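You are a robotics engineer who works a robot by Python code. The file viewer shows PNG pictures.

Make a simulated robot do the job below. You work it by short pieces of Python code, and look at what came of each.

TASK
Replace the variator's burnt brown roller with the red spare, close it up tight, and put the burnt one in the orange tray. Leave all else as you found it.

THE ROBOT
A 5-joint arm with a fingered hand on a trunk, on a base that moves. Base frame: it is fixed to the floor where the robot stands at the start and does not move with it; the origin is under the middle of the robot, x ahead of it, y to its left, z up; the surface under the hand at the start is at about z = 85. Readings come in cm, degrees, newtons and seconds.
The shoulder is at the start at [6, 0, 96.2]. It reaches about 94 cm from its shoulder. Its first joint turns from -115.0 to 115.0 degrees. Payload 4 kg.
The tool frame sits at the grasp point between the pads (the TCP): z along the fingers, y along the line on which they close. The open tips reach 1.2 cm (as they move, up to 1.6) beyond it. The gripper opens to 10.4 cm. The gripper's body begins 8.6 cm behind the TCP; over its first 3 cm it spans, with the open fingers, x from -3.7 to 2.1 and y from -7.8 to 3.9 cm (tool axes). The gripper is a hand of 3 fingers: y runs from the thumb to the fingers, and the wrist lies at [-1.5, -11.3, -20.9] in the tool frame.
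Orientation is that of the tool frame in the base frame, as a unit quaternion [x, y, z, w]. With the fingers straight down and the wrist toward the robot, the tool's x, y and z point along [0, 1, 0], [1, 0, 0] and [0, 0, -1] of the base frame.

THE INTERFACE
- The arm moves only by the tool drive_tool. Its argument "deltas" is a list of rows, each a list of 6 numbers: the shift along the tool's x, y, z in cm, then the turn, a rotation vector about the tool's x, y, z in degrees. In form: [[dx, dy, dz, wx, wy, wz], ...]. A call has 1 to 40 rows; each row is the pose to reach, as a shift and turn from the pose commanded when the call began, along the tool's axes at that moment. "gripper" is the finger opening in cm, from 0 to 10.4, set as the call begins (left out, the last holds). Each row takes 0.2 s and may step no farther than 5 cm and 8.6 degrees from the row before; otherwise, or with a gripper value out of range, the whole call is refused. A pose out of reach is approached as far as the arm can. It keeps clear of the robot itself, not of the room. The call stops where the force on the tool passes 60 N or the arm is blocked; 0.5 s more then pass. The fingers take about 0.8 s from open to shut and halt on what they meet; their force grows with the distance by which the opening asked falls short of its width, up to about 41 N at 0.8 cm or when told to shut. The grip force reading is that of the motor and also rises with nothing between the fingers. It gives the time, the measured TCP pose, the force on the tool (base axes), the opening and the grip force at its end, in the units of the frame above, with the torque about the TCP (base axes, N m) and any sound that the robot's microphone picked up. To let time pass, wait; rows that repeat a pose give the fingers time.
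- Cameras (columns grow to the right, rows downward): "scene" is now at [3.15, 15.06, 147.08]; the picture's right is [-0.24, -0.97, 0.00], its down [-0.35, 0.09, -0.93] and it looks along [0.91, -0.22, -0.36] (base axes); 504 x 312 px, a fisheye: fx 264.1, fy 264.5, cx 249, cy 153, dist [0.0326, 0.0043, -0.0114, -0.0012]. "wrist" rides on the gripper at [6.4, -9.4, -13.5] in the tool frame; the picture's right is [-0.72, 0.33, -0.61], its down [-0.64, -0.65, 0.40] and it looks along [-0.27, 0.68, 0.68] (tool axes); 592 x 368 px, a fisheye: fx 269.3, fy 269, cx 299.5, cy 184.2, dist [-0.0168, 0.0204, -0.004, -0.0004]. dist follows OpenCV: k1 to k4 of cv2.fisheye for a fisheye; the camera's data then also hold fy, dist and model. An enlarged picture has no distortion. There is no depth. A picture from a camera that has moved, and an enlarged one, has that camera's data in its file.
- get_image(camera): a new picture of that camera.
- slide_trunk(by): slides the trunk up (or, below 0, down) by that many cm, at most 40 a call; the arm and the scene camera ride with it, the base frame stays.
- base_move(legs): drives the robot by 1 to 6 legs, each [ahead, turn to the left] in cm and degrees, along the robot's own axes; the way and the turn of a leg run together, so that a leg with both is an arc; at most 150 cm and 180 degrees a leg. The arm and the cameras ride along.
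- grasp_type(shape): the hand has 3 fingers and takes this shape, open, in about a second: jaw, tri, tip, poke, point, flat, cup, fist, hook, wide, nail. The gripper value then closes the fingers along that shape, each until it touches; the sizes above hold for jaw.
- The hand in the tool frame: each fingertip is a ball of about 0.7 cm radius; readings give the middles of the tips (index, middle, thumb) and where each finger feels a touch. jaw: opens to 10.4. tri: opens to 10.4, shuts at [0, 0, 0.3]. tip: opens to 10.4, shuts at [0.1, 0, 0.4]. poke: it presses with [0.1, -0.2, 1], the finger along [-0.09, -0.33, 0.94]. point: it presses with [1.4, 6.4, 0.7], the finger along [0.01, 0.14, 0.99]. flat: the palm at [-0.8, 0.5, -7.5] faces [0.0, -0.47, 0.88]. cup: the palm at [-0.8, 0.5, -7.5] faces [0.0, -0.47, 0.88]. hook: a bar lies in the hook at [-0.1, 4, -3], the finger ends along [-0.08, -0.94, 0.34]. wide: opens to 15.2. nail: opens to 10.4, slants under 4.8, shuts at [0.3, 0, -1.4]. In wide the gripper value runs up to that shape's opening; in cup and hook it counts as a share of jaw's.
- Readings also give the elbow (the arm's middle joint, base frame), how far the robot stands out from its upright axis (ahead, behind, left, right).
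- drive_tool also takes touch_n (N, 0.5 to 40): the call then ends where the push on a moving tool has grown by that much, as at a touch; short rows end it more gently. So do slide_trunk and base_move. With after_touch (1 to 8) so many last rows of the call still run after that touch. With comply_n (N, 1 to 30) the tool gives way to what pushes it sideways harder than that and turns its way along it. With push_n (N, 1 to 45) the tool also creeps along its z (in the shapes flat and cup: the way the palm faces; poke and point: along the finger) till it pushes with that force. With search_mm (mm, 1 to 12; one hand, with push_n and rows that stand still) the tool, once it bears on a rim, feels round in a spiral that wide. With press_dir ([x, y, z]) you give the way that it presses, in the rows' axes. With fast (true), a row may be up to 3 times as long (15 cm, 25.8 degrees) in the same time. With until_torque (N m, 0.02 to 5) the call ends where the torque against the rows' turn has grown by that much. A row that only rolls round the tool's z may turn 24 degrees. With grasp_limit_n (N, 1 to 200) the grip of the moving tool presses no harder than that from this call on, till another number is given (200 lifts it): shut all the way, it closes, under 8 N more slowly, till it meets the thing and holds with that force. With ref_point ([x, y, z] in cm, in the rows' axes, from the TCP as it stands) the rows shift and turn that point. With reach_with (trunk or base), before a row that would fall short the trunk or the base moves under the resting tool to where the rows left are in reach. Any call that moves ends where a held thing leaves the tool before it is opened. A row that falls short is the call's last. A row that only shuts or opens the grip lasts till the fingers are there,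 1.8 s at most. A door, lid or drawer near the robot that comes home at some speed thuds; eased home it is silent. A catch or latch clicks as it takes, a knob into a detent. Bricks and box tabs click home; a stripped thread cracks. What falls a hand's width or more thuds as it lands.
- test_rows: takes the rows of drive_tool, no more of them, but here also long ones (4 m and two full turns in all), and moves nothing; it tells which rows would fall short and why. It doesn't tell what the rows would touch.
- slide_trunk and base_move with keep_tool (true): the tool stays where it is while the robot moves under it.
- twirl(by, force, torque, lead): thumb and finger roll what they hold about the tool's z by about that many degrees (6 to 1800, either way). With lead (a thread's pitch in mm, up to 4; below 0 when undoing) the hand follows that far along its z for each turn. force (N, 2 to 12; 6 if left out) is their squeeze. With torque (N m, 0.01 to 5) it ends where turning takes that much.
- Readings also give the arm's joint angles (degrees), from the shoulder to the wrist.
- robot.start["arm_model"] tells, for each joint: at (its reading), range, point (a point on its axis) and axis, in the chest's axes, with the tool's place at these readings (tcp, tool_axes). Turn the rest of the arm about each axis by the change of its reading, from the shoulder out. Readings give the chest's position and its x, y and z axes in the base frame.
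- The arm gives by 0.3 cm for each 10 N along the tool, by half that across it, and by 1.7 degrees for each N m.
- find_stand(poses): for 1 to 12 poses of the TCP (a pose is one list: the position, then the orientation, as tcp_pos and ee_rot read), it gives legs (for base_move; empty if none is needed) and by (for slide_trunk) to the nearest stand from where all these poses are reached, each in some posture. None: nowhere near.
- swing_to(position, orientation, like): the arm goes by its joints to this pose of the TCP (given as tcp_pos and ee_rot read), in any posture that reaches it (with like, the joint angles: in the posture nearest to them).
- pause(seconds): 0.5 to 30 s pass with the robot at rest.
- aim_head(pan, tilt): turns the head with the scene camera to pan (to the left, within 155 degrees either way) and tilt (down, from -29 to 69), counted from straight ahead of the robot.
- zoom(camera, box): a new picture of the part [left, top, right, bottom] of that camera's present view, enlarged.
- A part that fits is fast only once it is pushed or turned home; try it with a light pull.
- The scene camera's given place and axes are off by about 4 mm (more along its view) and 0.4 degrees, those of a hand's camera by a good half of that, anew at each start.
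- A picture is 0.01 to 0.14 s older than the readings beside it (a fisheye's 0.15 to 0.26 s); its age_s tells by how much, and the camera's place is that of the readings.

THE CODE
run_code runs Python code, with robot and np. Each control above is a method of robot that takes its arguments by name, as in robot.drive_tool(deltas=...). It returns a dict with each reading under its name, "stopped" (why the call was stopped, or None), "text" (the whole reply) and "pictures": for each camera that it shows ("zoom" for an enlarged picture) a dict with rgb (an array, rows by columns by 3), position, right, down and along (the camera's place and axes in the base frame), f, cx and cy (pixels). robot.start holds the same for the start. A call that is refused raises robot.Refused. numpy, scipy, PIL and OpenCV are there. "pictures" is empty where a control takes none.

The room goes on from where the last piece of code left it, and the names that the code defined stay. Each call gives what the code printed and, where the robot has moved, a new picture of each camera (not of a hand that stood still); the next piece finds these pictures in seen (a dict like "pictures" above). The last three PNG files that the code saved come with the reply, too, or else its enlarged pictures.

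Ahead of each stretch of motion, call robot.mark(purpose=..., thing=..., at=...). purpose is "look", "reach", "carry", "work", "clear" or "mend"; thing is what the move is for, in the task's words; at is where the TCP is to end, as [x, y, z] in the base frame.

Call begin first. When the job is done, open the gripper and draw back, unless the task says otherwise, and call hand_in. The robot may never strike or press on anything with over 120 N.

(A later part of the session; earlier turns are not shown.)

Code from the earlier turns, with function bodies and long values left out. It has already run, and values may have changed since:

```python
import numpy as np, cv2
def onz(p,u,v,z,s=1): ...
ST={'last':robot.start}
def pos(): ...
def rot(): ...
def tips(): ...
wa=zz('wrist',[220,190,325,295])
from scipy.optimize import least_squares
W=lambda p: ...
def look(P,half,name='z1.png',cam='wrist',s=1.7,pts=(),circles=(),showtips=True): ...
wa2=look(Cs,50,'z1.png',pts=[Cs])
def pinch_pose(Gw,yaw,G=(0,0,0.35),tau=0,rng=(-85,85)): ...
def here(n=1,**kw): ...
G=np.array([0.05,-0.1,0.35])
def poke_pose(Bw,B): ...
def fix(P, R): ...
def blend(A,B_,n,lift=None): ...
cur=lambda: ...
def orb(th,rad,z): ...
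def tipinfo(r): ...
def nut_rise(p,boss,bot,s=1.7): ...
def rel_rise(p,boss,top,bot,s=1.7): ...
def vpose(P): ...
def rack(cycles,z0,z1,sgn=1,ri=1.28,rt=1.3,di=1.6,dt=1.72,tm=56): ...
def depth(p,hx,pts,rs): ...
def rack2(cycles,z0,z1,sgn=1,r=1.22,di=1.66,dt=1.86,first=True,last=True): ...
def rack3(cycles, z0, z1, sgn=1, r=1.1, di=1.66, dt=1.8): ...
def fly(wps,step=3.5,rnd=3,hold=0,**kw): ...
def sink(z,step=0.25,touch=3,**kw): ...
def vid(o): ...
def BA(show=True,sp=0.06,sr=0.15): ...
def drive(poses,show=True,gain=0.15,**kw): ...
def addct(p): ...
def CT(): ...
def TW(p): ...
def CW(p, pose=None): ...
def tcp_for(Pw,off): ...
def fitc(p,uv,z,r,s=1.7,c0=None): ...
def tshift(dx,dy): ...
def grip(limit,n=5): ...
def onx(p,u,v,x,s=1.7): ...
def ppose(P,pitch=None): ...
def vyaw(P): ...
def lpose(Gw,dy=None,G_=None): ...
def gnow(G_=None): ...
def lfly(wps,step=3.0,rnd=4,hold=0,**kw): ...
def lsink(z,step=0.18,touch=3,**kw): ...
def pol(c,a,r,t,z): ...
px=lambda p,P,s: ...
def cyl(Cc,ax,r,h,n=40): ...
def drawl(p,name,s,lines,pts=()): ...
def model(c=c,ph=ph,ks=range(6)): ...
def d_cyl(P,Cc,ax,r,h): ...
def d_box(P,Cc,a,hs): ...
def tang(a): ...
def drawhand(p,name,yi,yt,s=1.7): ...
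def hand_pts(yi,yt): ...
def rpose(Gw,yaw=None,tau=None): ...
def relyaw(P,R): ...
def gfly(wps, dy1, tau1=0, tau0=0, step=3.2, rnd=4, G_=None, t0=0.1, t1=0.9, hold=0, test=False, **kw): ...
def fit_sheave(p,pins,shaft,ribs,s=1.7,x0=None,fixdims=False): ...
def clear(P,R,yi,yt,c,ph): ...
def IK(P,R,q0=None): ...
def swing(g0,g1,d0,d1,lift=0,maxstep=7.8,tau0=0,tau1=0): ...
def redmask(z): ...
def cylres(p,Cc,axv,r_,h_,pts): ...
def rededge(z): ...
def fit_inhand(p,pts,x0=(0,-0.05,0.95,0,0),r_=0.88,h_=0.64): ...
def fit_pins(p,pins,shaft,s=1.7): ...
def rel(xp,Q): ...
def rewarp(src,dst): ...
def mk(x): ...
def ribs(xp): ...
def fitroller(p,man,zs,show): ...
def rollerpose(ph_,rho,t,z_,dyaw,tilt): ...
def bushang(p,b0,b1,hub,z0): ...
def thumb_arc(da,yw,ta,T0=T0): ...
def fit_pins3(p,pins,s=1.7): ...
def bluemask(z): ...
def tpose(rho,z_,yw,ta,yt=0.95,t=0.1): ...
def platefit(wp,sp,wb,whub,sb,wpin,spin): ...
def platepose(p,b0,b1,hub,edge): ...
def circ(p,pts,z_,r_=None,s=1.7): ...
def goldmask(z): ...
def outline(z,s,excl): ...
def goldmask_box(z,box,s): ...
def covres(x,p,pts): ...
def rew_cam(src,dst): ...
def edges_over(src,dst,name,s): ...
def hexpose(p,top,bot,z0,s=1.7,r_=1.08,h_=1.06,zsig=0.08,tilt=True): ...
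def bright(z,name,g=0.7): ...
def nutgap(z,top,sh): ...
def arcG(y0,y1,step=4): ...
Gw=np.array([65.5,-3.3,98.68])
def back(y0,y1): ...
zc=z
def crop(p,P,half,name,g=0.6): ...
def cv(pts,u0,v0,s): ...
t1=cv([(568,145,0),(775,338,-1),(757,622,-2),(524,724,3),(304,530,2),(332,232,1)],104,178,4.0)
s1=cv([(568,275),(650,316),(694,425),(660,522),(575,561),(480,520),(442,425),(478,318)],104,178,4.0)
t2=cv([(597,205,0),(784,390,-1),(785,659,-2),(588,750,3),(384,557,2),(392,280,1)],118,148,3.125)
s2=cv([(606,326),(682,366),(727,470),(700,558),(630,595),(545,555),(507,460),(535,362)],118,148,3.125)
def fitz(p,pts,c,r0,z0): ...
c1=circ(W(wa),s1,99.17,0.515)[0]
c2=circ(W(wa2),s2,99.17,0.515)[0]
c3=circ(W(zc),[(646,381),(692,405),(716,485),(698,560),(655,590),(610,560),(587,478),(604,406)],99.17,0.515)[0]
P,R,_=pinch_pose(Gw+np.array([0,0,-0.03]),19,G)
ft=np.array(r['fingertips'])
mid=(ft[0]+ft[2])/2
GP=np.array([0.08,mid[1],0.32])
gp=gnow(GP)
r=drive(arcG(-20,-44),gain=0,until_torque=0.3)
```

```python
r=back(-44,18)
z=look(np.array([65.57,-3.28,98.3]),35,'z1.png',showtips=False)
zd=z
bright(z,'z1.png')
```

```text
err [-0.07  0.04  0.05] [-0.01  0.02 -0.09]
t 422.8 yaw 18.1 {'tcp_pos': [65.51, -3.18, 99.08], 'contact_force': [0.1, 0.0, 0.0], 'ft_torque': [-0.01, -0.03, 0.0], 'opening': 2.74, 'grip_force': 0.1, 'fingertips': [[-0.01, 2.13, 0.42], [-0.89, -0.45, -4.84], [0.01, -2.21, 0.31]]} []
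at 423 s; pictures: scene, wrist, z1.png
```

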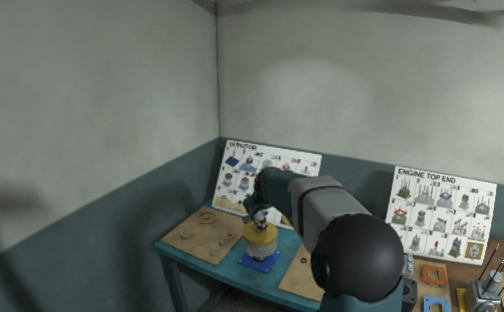

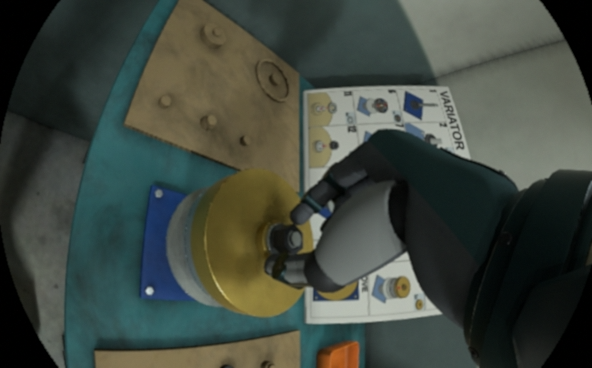

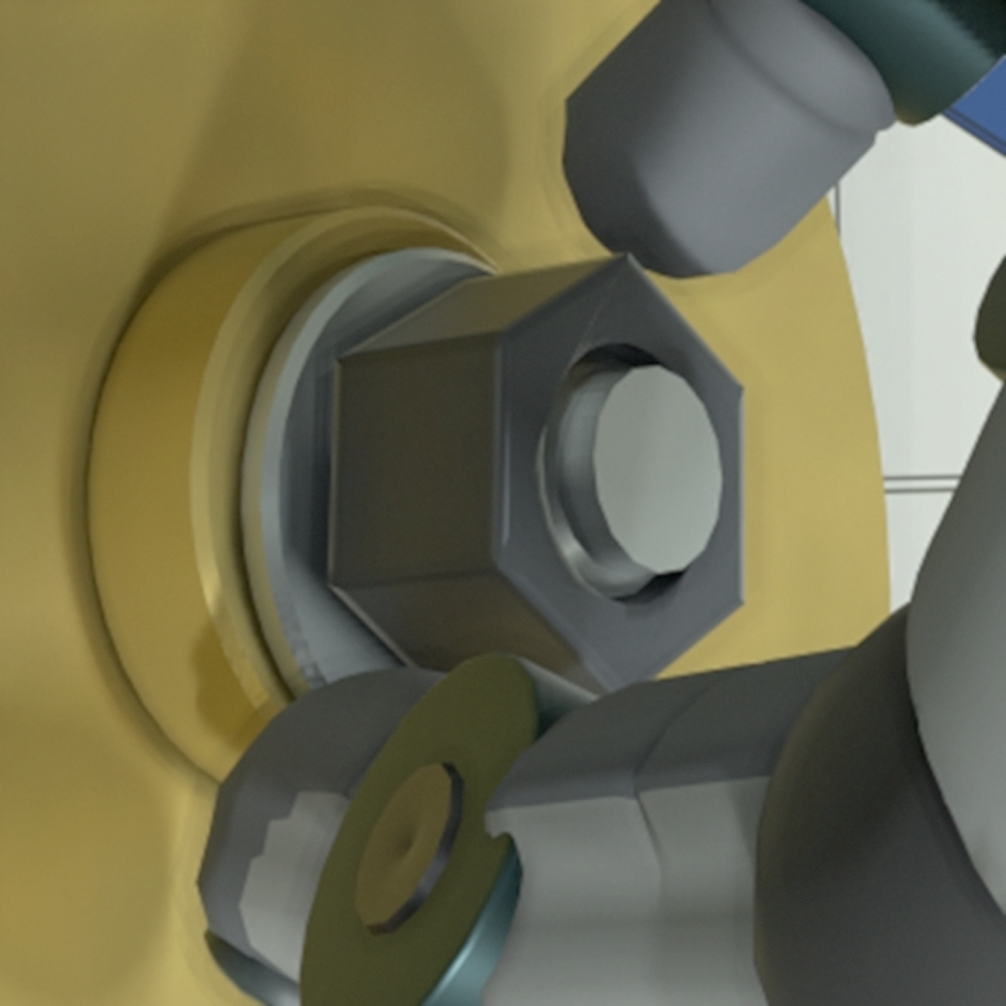

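```python
def nutfit(p,top,bot,sh):
    p=W(p); cs_,e=circ(p,sh,99.17,0.515)
    def mk(x,L,zz_): return np.array([[cs_[0]+x[2]*np.cos(np.radians(x[1]+60*k)),cs_[1]+x[2]*np.sin(np.radians(x[1]+60*k)),zz_] for u,v,k in L])
    def f(x): return np.r_[(px(p,mk(x,top,x[0]),1.7)-np.array([t[:2] for t in top])).ravel(),(px(p,mk(x,bot,x[3]),1.7)-np.array([t[:2] for t in bot])).ravel()]
    o=min((least_squares(f,[99.0,a_,1.08,97.9]) for a_ in range(0,360,60)),key=lambda o:o.cost)
    print('top %.3f bottom %.3f ang %.1f r %.3f res %.1f'%(o.x[0],o.x[3],o.x[1]%60,o.x[2],np.abs(o.fun).max())); return cs_
b1=cv([(188,312,1),(156,596,2),(372,786,3)],104,178,4.0)
b2=cv([(240,358,1),(222,632,2)],118,148,3.125)
c1=nutfit(wa,t1,b1,s1); c2=nutfit(wa2,t2,b2,s2)
s3=[(646,381),(692,405),(716,485),(698,560),(655,590),(610,560),(587,478),(604,406)]
c3=nutfit(zc,[(627,268,0),(742,405,-1),(740,619,-2),(497,575,2),(498,346,1)],[(335,368,1),(324,598,2)],s3)
s4=[(655,365),(698,393),(722,478),(704,543),(662,574),(618,545),(595,462),(611,392)]
c4=nutfit(zd,[(629,252,0),(743,387,-1),(743,602,-2),(498,564,2),(499,334,1)],[(338,358,1),(331,587,2)],s4)
for zt in (97.75,97.8,97.85):
    print(zt,circ(W(wa),cv([(350,175),(200,225),(110,340),(72,500),(100,640),(200,780),(380,850),(520,820)],104,178,4.0),zt),c1)
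    print(zt,circ(W(zd),[(420,260),(352,298),(297,385),(278,490),(287,590),(310,665)],zt,1.26),c4)
# boss foot
print(circ(W(zd),[(330,212),(200,245),(120,345),(89,490),(105,620),(160,730)],96.85), c4)
edges_over(wa2,zd,'z2.png',1.7) if False else None
```

```text
top 99.014 bottom 97.924 ang 19.9 r 1.061 res 1.5
top 99.009 bottom 97.939 ang 19.2 r -1.077 res 2.1
top 98.988 bottom 97.906 ang 49.5 r -1.084 res 4.9
top 98.961 bottom 97.894 ang 50.5 r 1.095 res 4.6
97.75 (array([65.58, -3.05,  1.26]), np.float64(0.019)) [65.55 -3.03]
97.75 (array([65.55, -3.39]), np.float64(0.024)) [65.56 -3.27]
97.8 (array([65.55, -3.03,  1.25]), np.float64(0.019)) [65.55 -3.03]
97.8 (array([65.5 , -3.37]), np.float64(0.022)) [65.56 -3.27]
97.85 (array([65.53, -3.01,  1.25]), np.float64(0.019)) [65.55 -3.03]
97.85 (array([65.46, -3.34]), np.float64(0.02)) [65.56 -3.27]
(array([65.55, -3.29,  1.57]), np.float64(0.028)) [65.56 -3.27]
at 423 s; pictures: none, as the robot has not moved
```

```python
def stroke(y0,y1=-44,tq=0.2,lim=23,dz=-0.05):
    global GP,gp
    P,R,_=pinch_pose(Gw+np.array([0,0,dz]),y0,G)
    r=drive([(P,R)]*4,gain=0,gripper=0,grasp_limit_n=lim)
    if r['grip_force']<12: r=here(3)
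    ft=np.array(r['fingertips']); mid=(ft[0]+ft[2])/2
    GP=np.array([0.08,mid[1],0.32]); gp=gnow(GP); print(gp)
    r=drive(arcG(y0,y1),gain=0,until_torque=tq)
    print(r['ft_torque'],r['fingertips'],r['stopped'])
    return r
robot.mark(purpose='work',thing='nut',at=[65.57,-3.28,98.9])
r=stroke(20)
z=look(np.array([65.57,-3.28,98.6]),45,'z1.png',showtips=False)
```

```text
err [0.01 0.06 0.06] [-0.13  0.05  0.23]
t 424.1 yaw 19.8 {'tcp_pos': [65.58, -3.15, 99.04], 'contact_force': [-1.3, -0.4, -0.1], 'mean force': [-0.17, -0.24, 0.28], 'ft_torque': [-0.01, -0.01, -0.03], 'opening': 1.26, 'grip_force': 23.0, 'fingertips': [[0.19, 1.16, 0.43], [-0.92, -0.42, -5.1], [0.05, -1.42, 0.22]], 'touch': [[0.24, 0.89, 0.32], None, [0.0, -1.01, 0.34]]} []
[65.46 -3.27 98.65]
   err [ 0.11 -0.06  0.04] [ 0.04 -0.02 -0.02]
t 428.0 yaw -44.0 {'tcp_pos': [65.49, -3.6, 98.91], 'contact_force': [2.8, 0.2, 0.6], 'ft_torque': [-0.09, -0.06, -0.02], 'opening': 1.21, 'grip_force': 23.0, 'fingertips': [[0.03, 1.17, 0.35], [-0.92, -0.28, -5.79], [0.18, -1.56, 0.27]], 'touch': [[0.01, 0.91, 0.45], None, [0.18, -0.95, 0.33]]} []
[-0.09, -0.06, -0.02] [[0.03, 1.17, 0.35], [-0.92, -0.28, -5.79], [0.18, -1.56, 0.27]] None
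at 428 s; pictures: scene, wrist, z1.png
```

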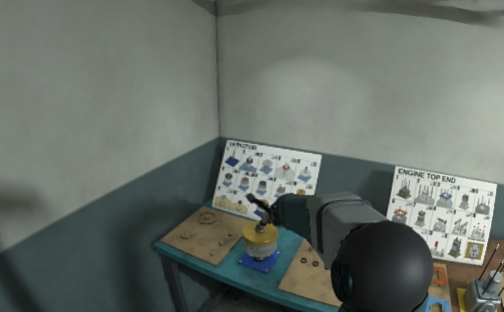

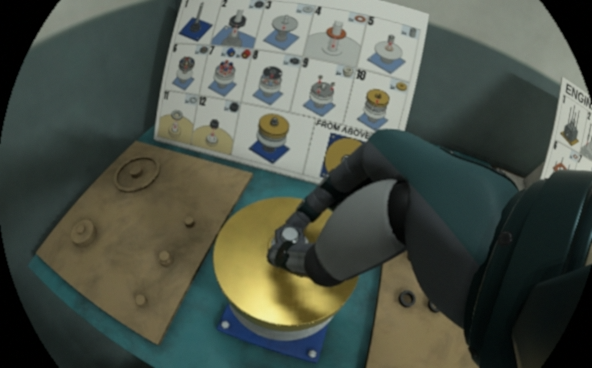

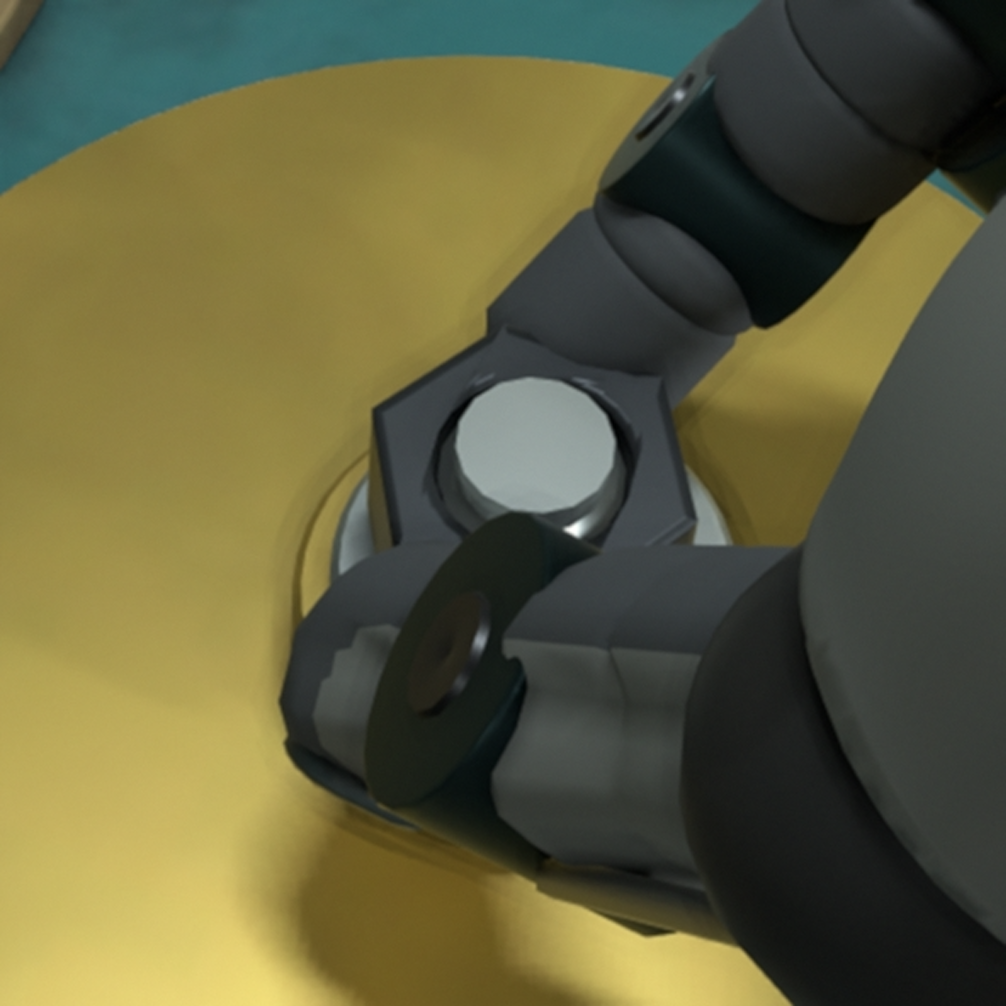

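```python
r=back(-44,18)
z=look(np.array([65.57,-3.28,98.3]),35,'z1.png',showtips=False)
ze=z
bright(z,'z1.png')
```

```text
err [0.07 0.06 0.05] [0.14 0.21 0.05]
t 431.9 yaw 17.9 {'tcp_pos': [65.65, -3.16, 99.08], 'contact_force': [0.5, -1.0, 0.4], 'ft_torque': [0.0, 0.01, 0.0], 'opening': 2.78, 'grip_force': 0.0, 'fingertips': [[0.07, 2.13, 0.41], [-0.91, -0.38, -4.75], [-0.02, -2.18, 0.29]]} []
at 432 s; pictures: scene, wrist, z1.png
```

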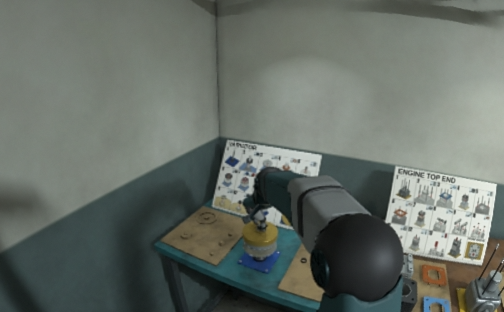

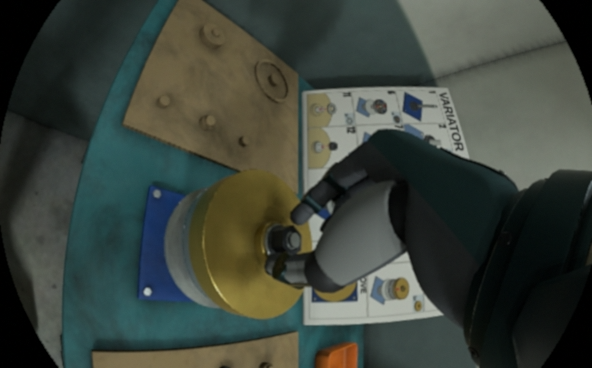

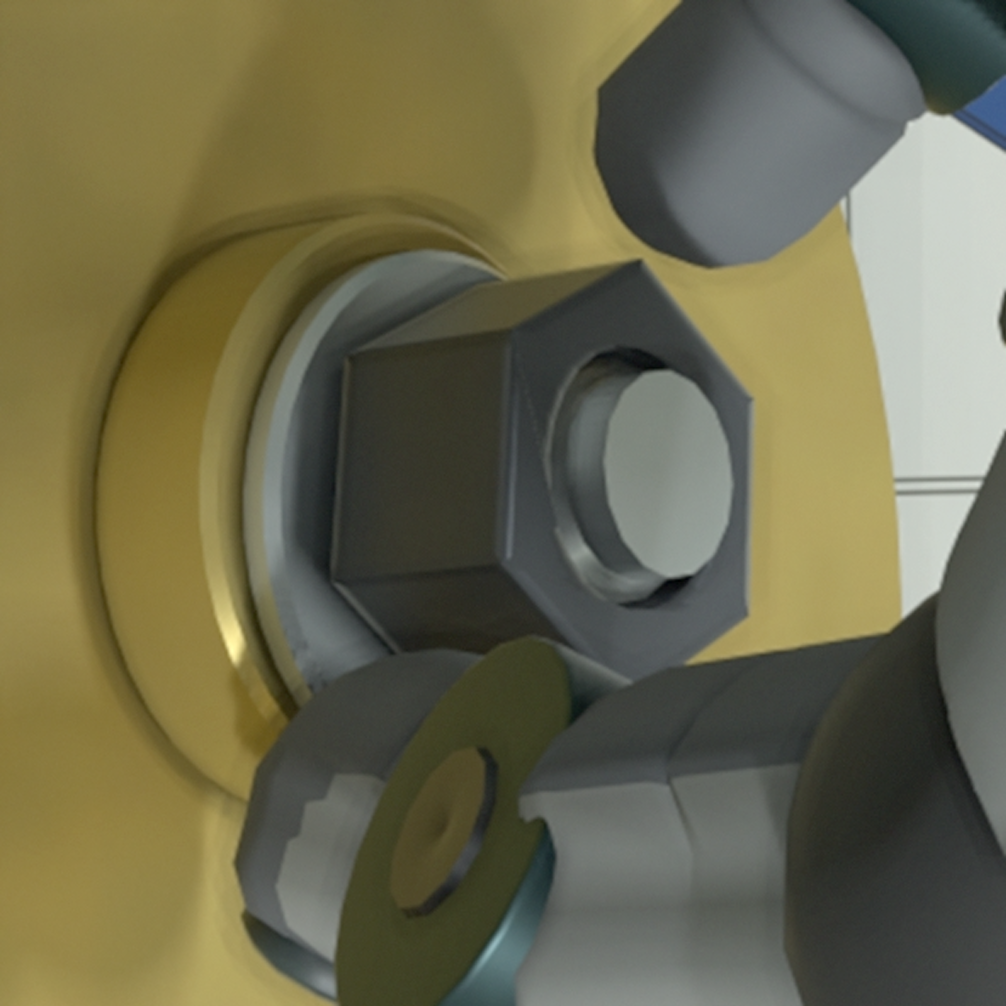

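```python
robot.mark(purpose='work',thing='nut',at=[65.57,-3.28,98.9])
r=stroke(18,dz=-0.08)
z=look(np.array([65.57,-3.28,98.6]),45,'z1.png',showtips=False)
```

```text
err [ 0.14  0.12 -0.04] [0.25 0.31 0.29]
t 433.2 yaw 17.7 {'tcp_pos': [65.72, -3.1, 98.91], 'contact_force': [-0.1, -0.6, -0.8], 'mean force': [0.42, -0.59, 0.47], 'ft_torque': [0.01, -0.08, -0.03], 'opening': 1.37, 'grip_force': 22.7, 'fingertips': [[0.24, 1.12, 0.36], [-0.91, -0.33, -5.02], [0.04, -1.63, 0.29]], 'touch': [[0.17, 0.64, 0.47], None, [0.01, -1.25, 0.29]]} []
[65.34 -3.31 98.62]
   err [ 0.12 -0.05  0.04] [ 0.11 -0.08  0.05]
t 436.9 yaw -44.0 {'tcp_pos': [65.47, -3.72, 98.88], 'contact_force': [-0.1, 0.4, -0.3], 'ft_torque': [-0.1, -0.04, 0.04], 'opening': 1.18, 'grip_force': 23.7, 'fingertips': [[0.01, 1.17, 0.37], [-0.86, -0.18, -5.93], [0.07, -1.42, 0.31]], 'touch': [[0.04, 0.87, 0.39], None, [0.13, -1.1, 0.27]]} []
[-0.1, -0.04, 0.04] [[0.01, 1.17, 0.37], [-0.86, -0.18, -5.93], [0.07, -1.42, 0.31]] None
at 437 s; pictures: scene, wrist, z1.png
```

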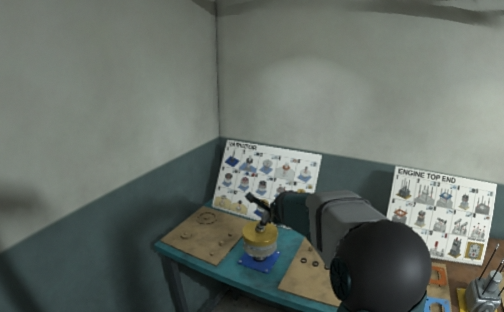

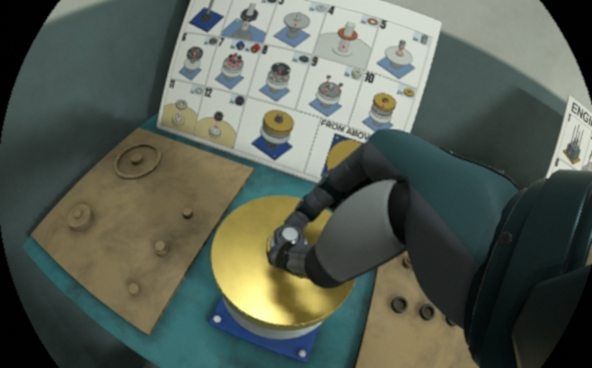

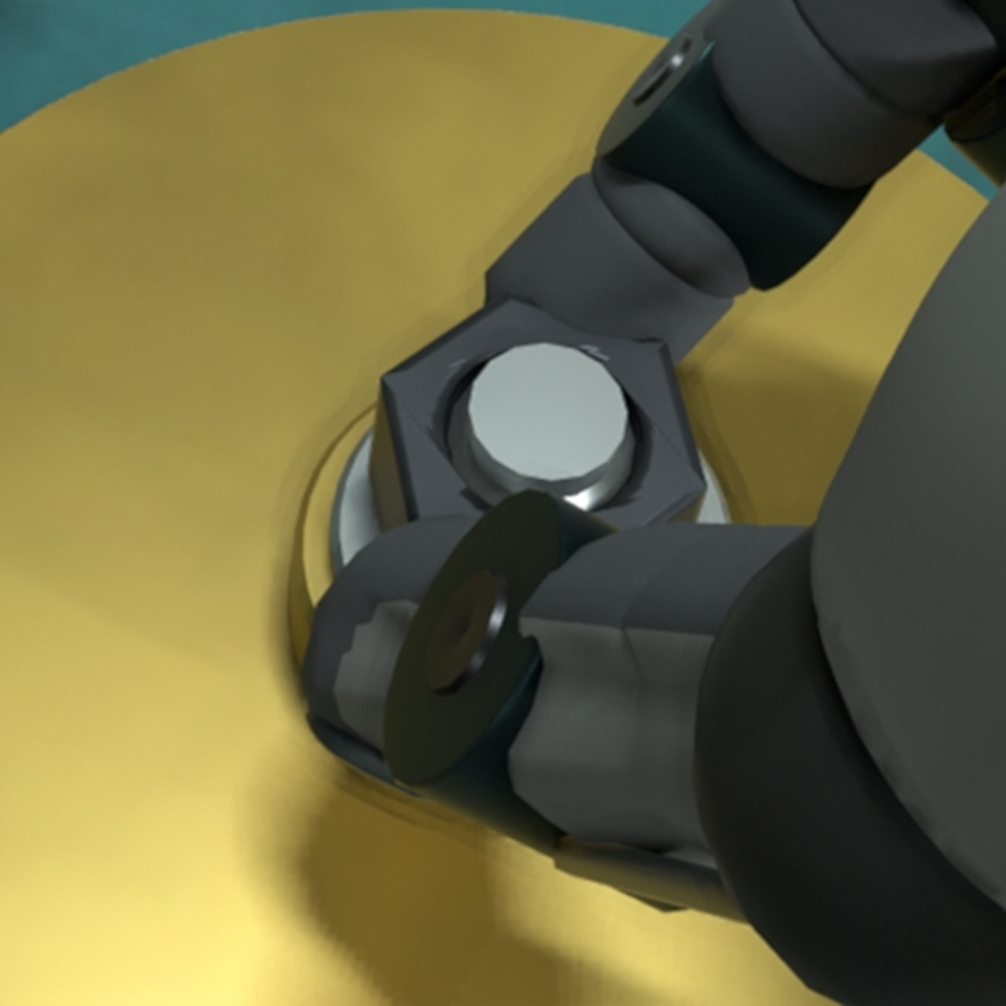

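```python
r=back(-44,18)
z=look(np.array([65.57,-3.28,98.3]),35,'z1.png',showtips=False)
zf=z
bright(z,'z1.png')
```

```text
err [-0.02 -0.1   0.06] [0.26 0.14 0.2 ]
t 440.8 yaw 17.7 {'tcp_pos': [65.56, -3.32, 99.09], 'contact_force': [-0.3, -0.4, 0.2], 'ft_torque': [-0.01, -0.01, -0.01], 'opening': 3.09, 'grip_force': 0.1, 'fingertips': [[0.01, 2.1, 0.43], [-0.9, -0.44, -4.71], [-0.03, -2.23, 0.31]]} []
at 441 s; pictures: scene, wrist, z1.png
```

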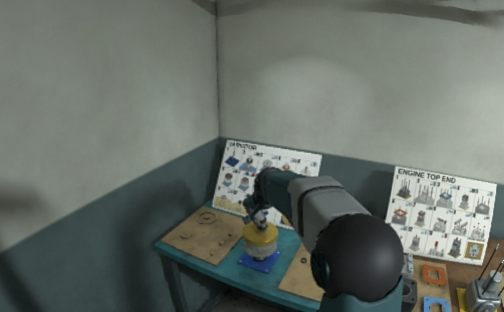

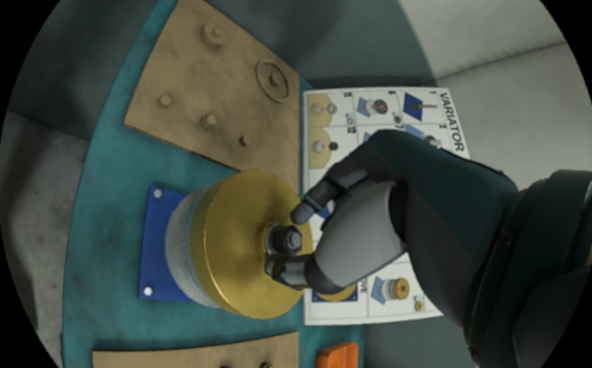

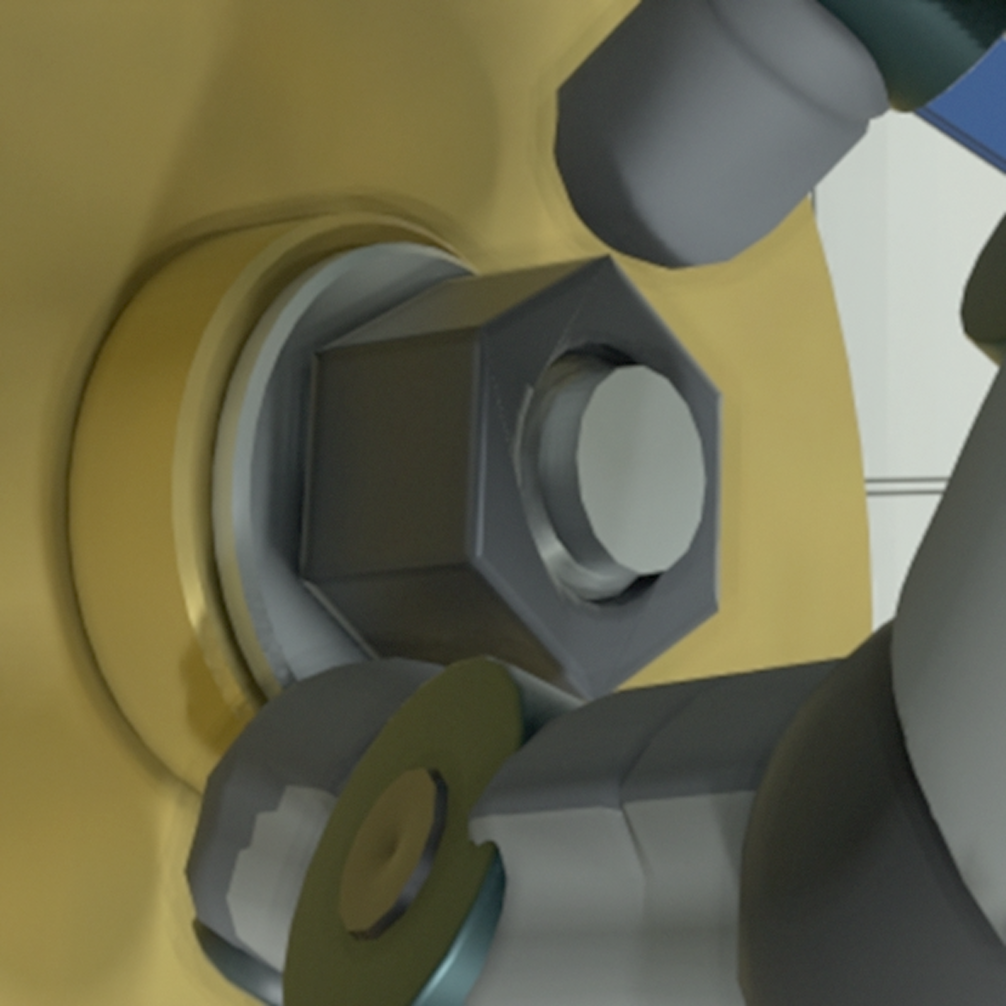

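```python
robot.mark(purpose='work',thing='nut',at=[65.57,-3.28,98.9])
r=stroke(18,dz=-0.1)
z=look(np.array([65.57,-3.28,98.6]),45,'z1.png',showtips=False)
```

```text
err [0.02 0.02 0.07] [0.09 0.12 0.15]
t 442.1 yaw 17.8 {'tcp_pos': [65.6, -3.2, 99.0], 'contact_force': [2.0, -1.6, 0.4], 'mean force': [0.55, -0.33, 0.16], 'ft_torque': [0.02, -0.06, -0.08], 'opening': 1.49, 'grip_force': 23.4, 'fingertips': [[0.36, 1.19, 0.41], [-0.89, -0.28, -4.95], [0.04, -1.59, 0.3]], 'touch': [[0.14, 0.79, 0.37], None, [0.02, -1.13, 0.29]]} []
[65.39 -3.3  98.6 ]
   err [ 0.11  0.08 -0.04] [-0.21  0.2  -0.26]
t 445.8 yaw -43.9 {'tcp_pos': [65.47, -3.53, 98.78], 'contact_force': [2.8, -0.7, -0.1], 'ft_torque': [-0.06, 0.0, 0.03], 'opening': 1.18, 'grip_force': 23.1, 'fingertips': [[0.09, 1.25, 0.33], [-0.74, -0.25, -5.86], [0.14, -1.4, 0.24]], 'touch': [[0.09, 0.9, 0.44], None, [0.13, -1.14, 0.34]]} []
[-0.06, 0.0, 0.03] [[0.09, 1.25, 0.33], [-0.74, -0.25, -5.86], [0.14, -1.4, 0.24]] None
at 446 s; pictures: scene, wrist, z1.png
```

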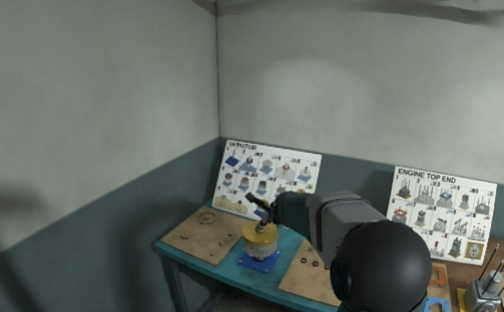

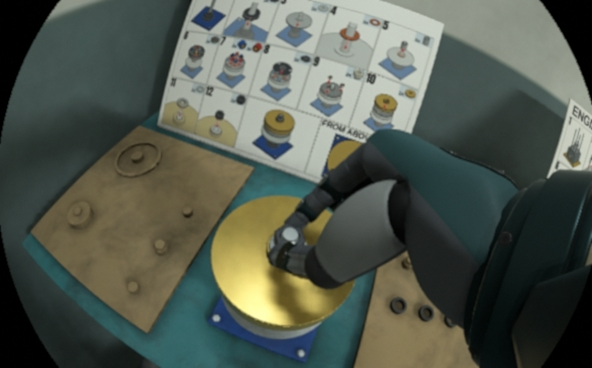

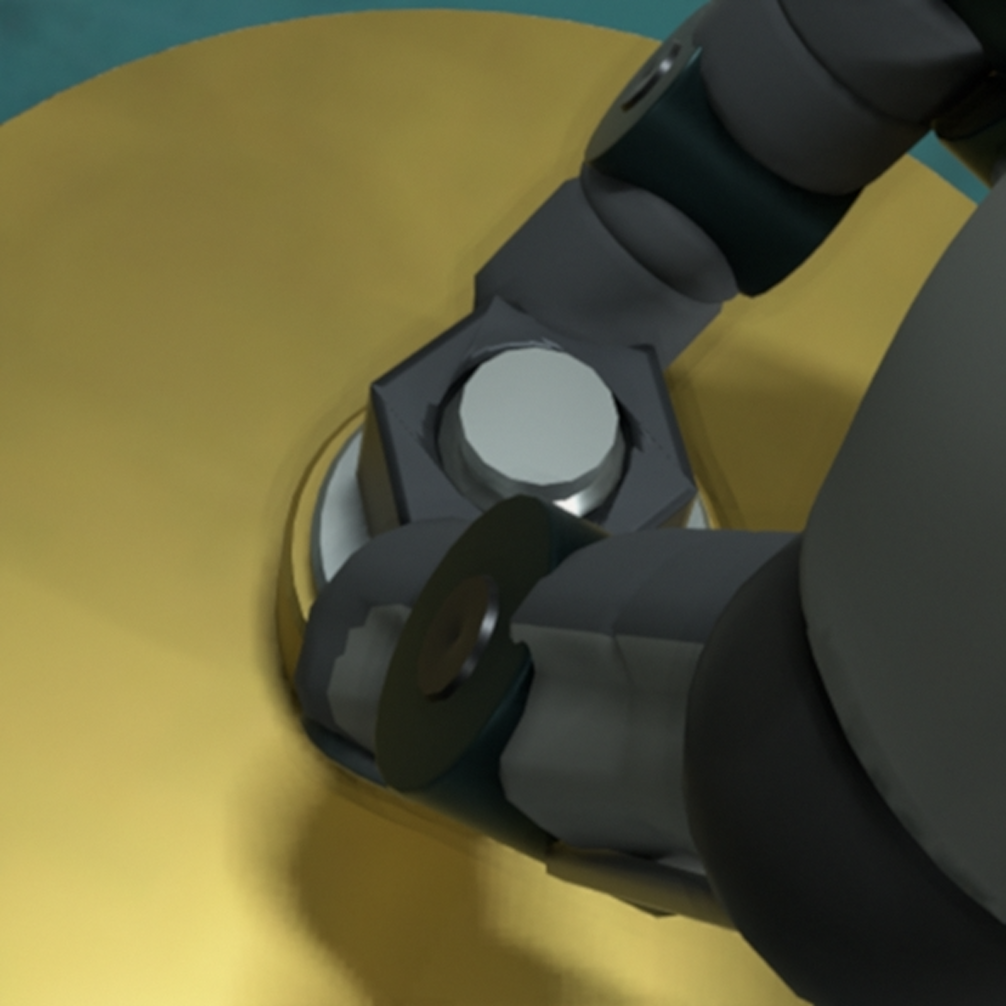

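```python
r=back(-44,18)
z=look(np.array([65.57,-3.28,98.3]),35,'z1.png',showtips=False)
zg=z
bright(z,'z1.png')
```

```text
err [-0.05 -0.01  0.1 ] [-0.15 -0.17 -0.07]
t 449.7 yaw 18.1 {'tcp_pos': [65.53, -3.23, 99.13], 'contact_force': [0.1, -0.2, -0.2], 'ft_torque': [-0.01, -0.02, 0.02], 'opening': 2.79, 'grip_force': 0.1, 'fingertips': [[0.03, 2.16, 0.41], [-0.9, -0.4, -4.73], [0.03, -2.29, 0.25]]} []
at 450 s; pictures: scene, wrist, z1.png
```

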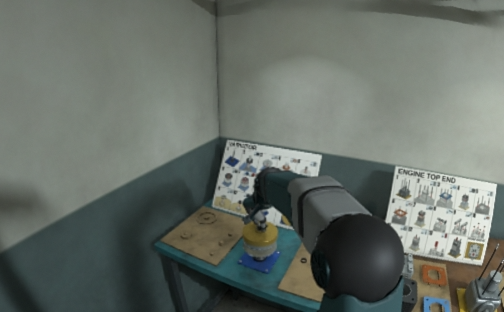

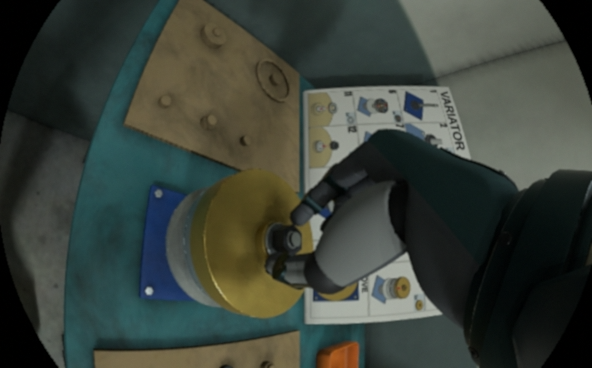

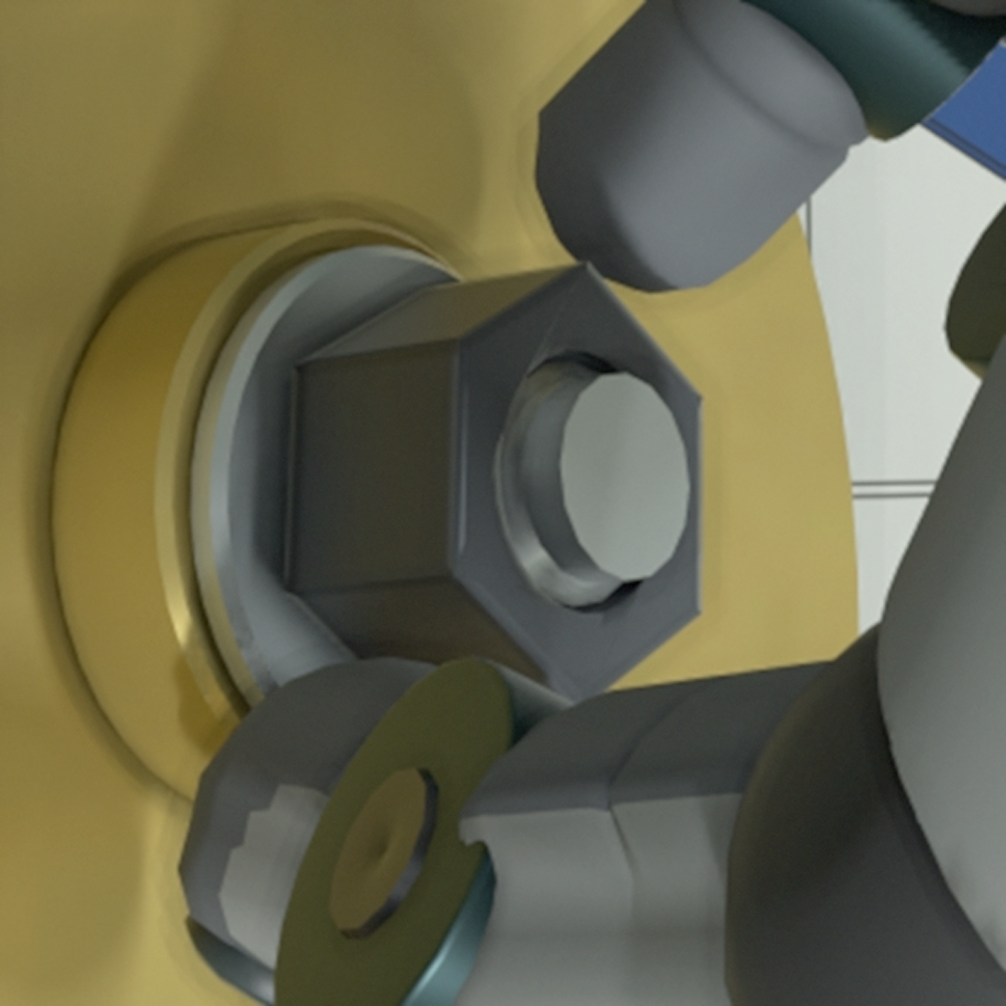

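```python
robot.mark(purpose='work',thing='nut',at=[65.57,-3.28,98.9])
r=stroke(19,dz=-0.1)
z=look(np.array([65.57,-3.28,98.6]),45,'z1.png',showtips=False)
```

```text
err [0.19 0.14 0.04] [0.26 0.23 0.04]
t 451.0 yaw 18.9 {'tcp_pos': [65.77, -3.07, 98.97], 'contact_force': [0.0, -1.3, -0.8], 'mean force': [0.06, 0.01, 0.68], 'ft_torque': [0.0, -0.06, -0.02], 'opening': 1.28, 'grip_force': 14.3, 'fingertips': [[0.2, 1.09, 0.37], [-0.88, -0.24, -5.09], [-0.08, -1.61, 0.15]], 'touch': [[0.19, 0.75, 0.41], None, [-0.06, -1.15, 0.21]]} []
[65.34 -3.32 98.6 ]
   err [0.1  0.17 0.1 ] [-0.11  0.22 -0.07]
t 454.7 yaw -44.0 {'tcp_pos': [65.45, -3.51, 98.92], 'contact_force': [1.6, -2.3, 1.6], 'ft_torque': [-0.06, -0.03, -0.02], 'opening': 1.11, 'grip_force': 23.4, 'fingertips': [[0.14, 0.93, 0.4], [-0.8, -0.19, -5.84], [0.02, -1.31, 0.18]], 'touch': [[-0.08, 1.09, 0.92], None, [-0.37, -1.41, 0.75]]} []
[-0.06, -0.03, -0.02] [[0.14, 0.93, 0.4], [-0.8, -0.19, -5.84], [0.02, -1.31, 0.18]] None
at 455 s; pictures: scene, wrist, z1.png
```

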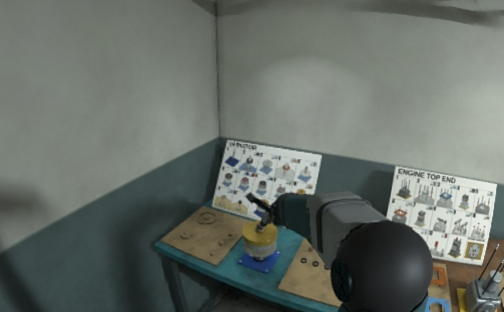

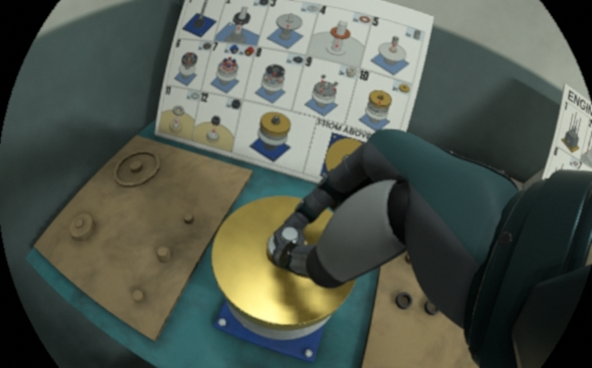

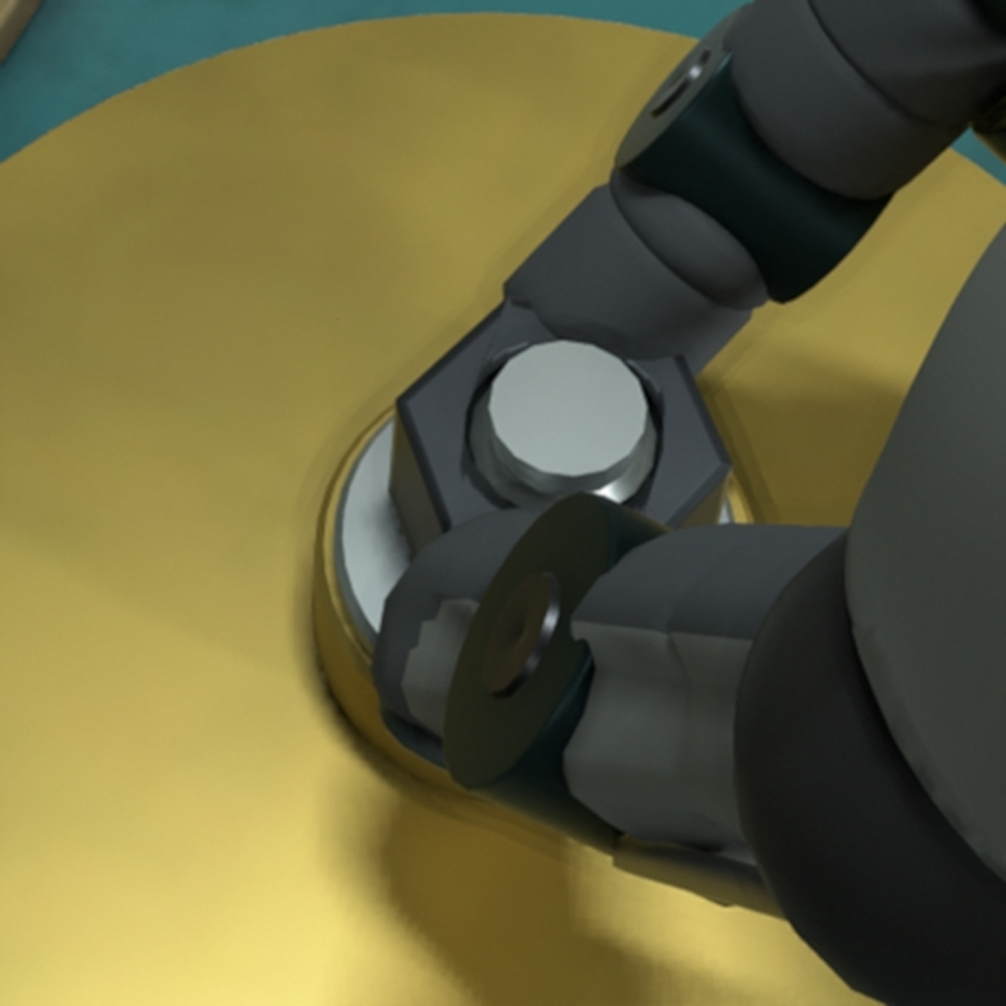

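```python
r=ST['last']; print(r['text'])
for t in r['touch']:
    if t is not None: print('touch',pos()+rot().apply(t))
print(tips())
z=look(np.array([65.57,-3.28,98.6]),28,'z1.png',showtips=True)
zs=look(np.array([65.57,-3.28,98.6]),14,'z2.png',cam='scene',showtips=False)
```

```text
t: 454.7
tcp_pos: [65.45, -3.51, 98.92]
ee_rot: [0.878, 0.373, 0.276, -0.116]
contact_force: [1.6, -2.3, 1.6]
ft_torque: [-0.06, -0.03, -0.02]
opening: 1.11
grip_force: 23.4
shape: tip
fingertips: [[0.14, 0.93, 0.4], [-0.8, -0.19, -5.84], [0.02, -1.31, 0.18]]
touch: [[-0.08, 1.09, 0.92], -, [-0.37, -1.41, 0.75]]
joint angles: [7.0, 9.8, 0.0, 109.0, 0.0, 12.0, 49.0]
elbow: [15.41, -1.38, 129.29]
joints allow a turn about the tool's z of: [0.0, 0.0]
trunk travel left (down, up): [-47.5, 51.5]
robot x, y, heading: [-0.04, -0.42, 0.1]
stands out: [67.7, 28.6, 32.6, 32.6]
chest position: [-0.03, -0.09, 96.18]
chest axes: [[1.0, 0.0, -0.0002], [0.0, 1.0, 0.0002], [0.0002, -0.0002, 1.0]]
head pan, tilt: [-13.7, 21.1]
touch [66.55 -3.94 98.12]
touch [64.52 -2.44 98.09]
[[ 66.36  -3.91  98.67]
 [ 62.53  -6.24 103.26]
 [ 64.59  -2.51  98.78]]
at 455 s; pictures: z1.png, z2.png
```

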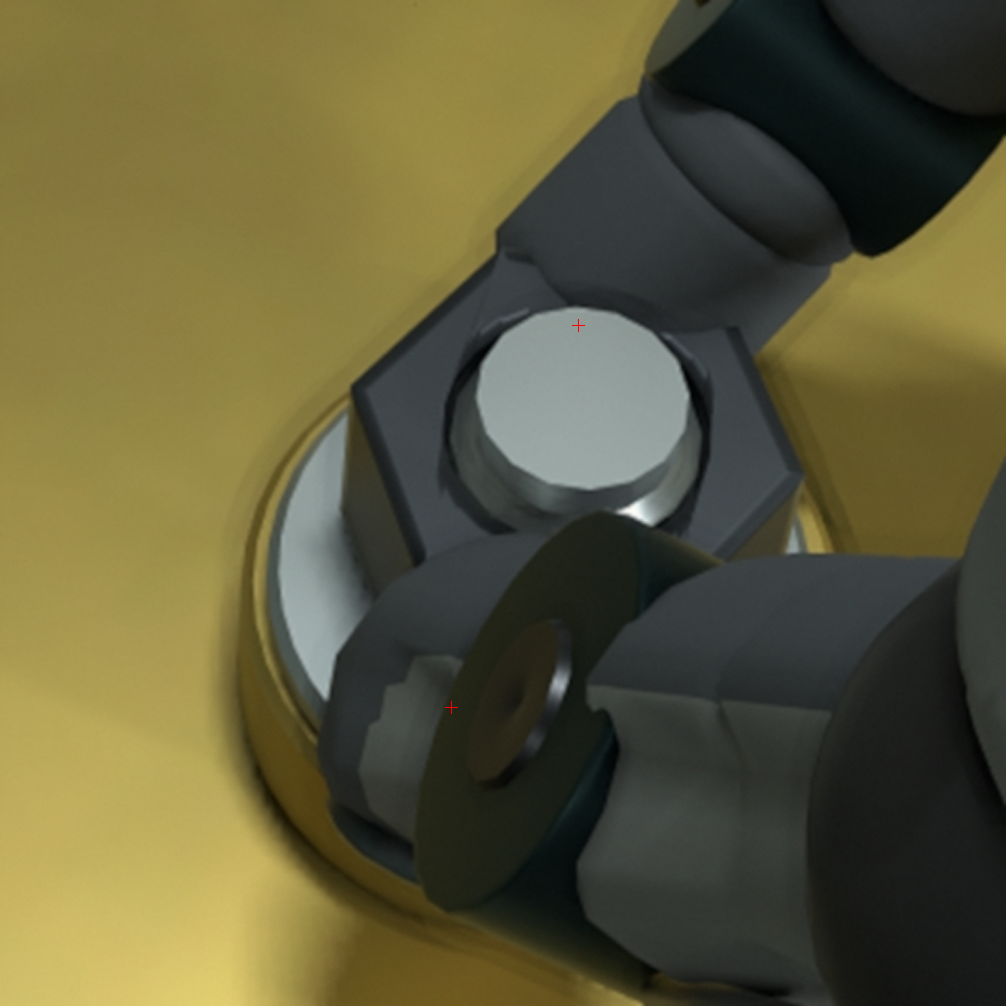

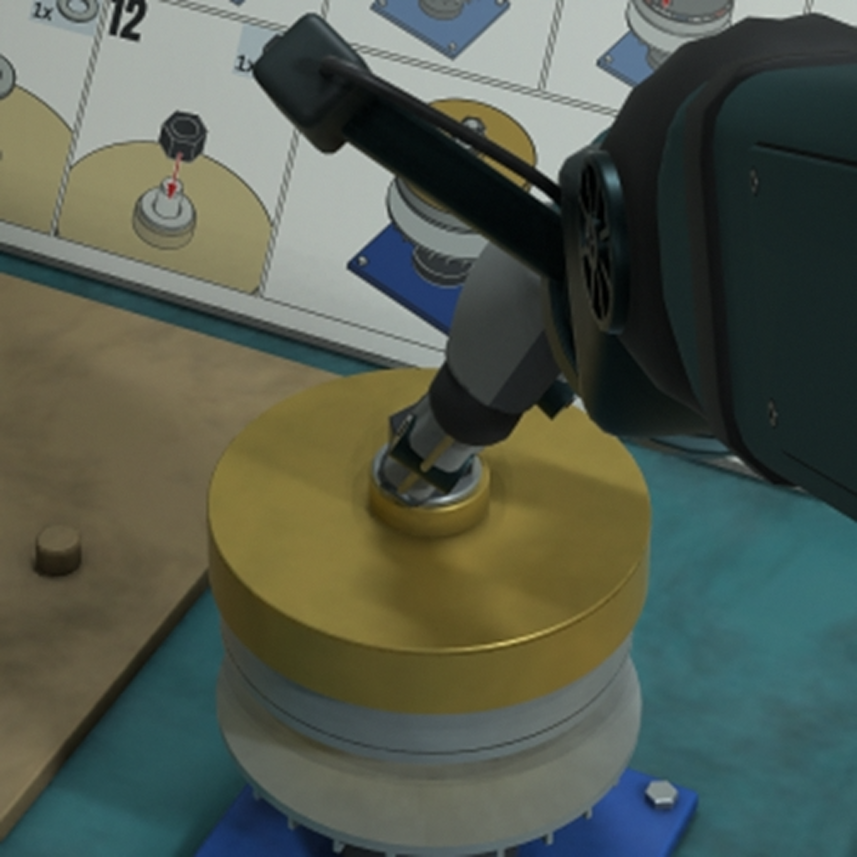

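```python
r=back(-44,26)
z=look(np.array([65.57,-3.28,98.3]),35,'z1.png',showtips=False)
zh=z
bright(z,'z1.png')
```

```text
err [ 0.06 -0.08  0.02] [ 0.32  0.13 -0.13]
t 458.8 yaw 26.0 {'tcp_pos': [65.61, -3.25, 99.04], 'contact_force': [-0.3, 0.5, -0.4], 'ft_torque': [0.02, 0.0, 0.01], 'opening': 2.93, 'grip_force': 0.0, 'fingertips': [[-0.07, 2.12, 0.41], [-0.93, -0.47, -4.68], [-0.01, -2.22, 0.24]]} []
at 459 s; pictures: scene, wrist, z1.png
```

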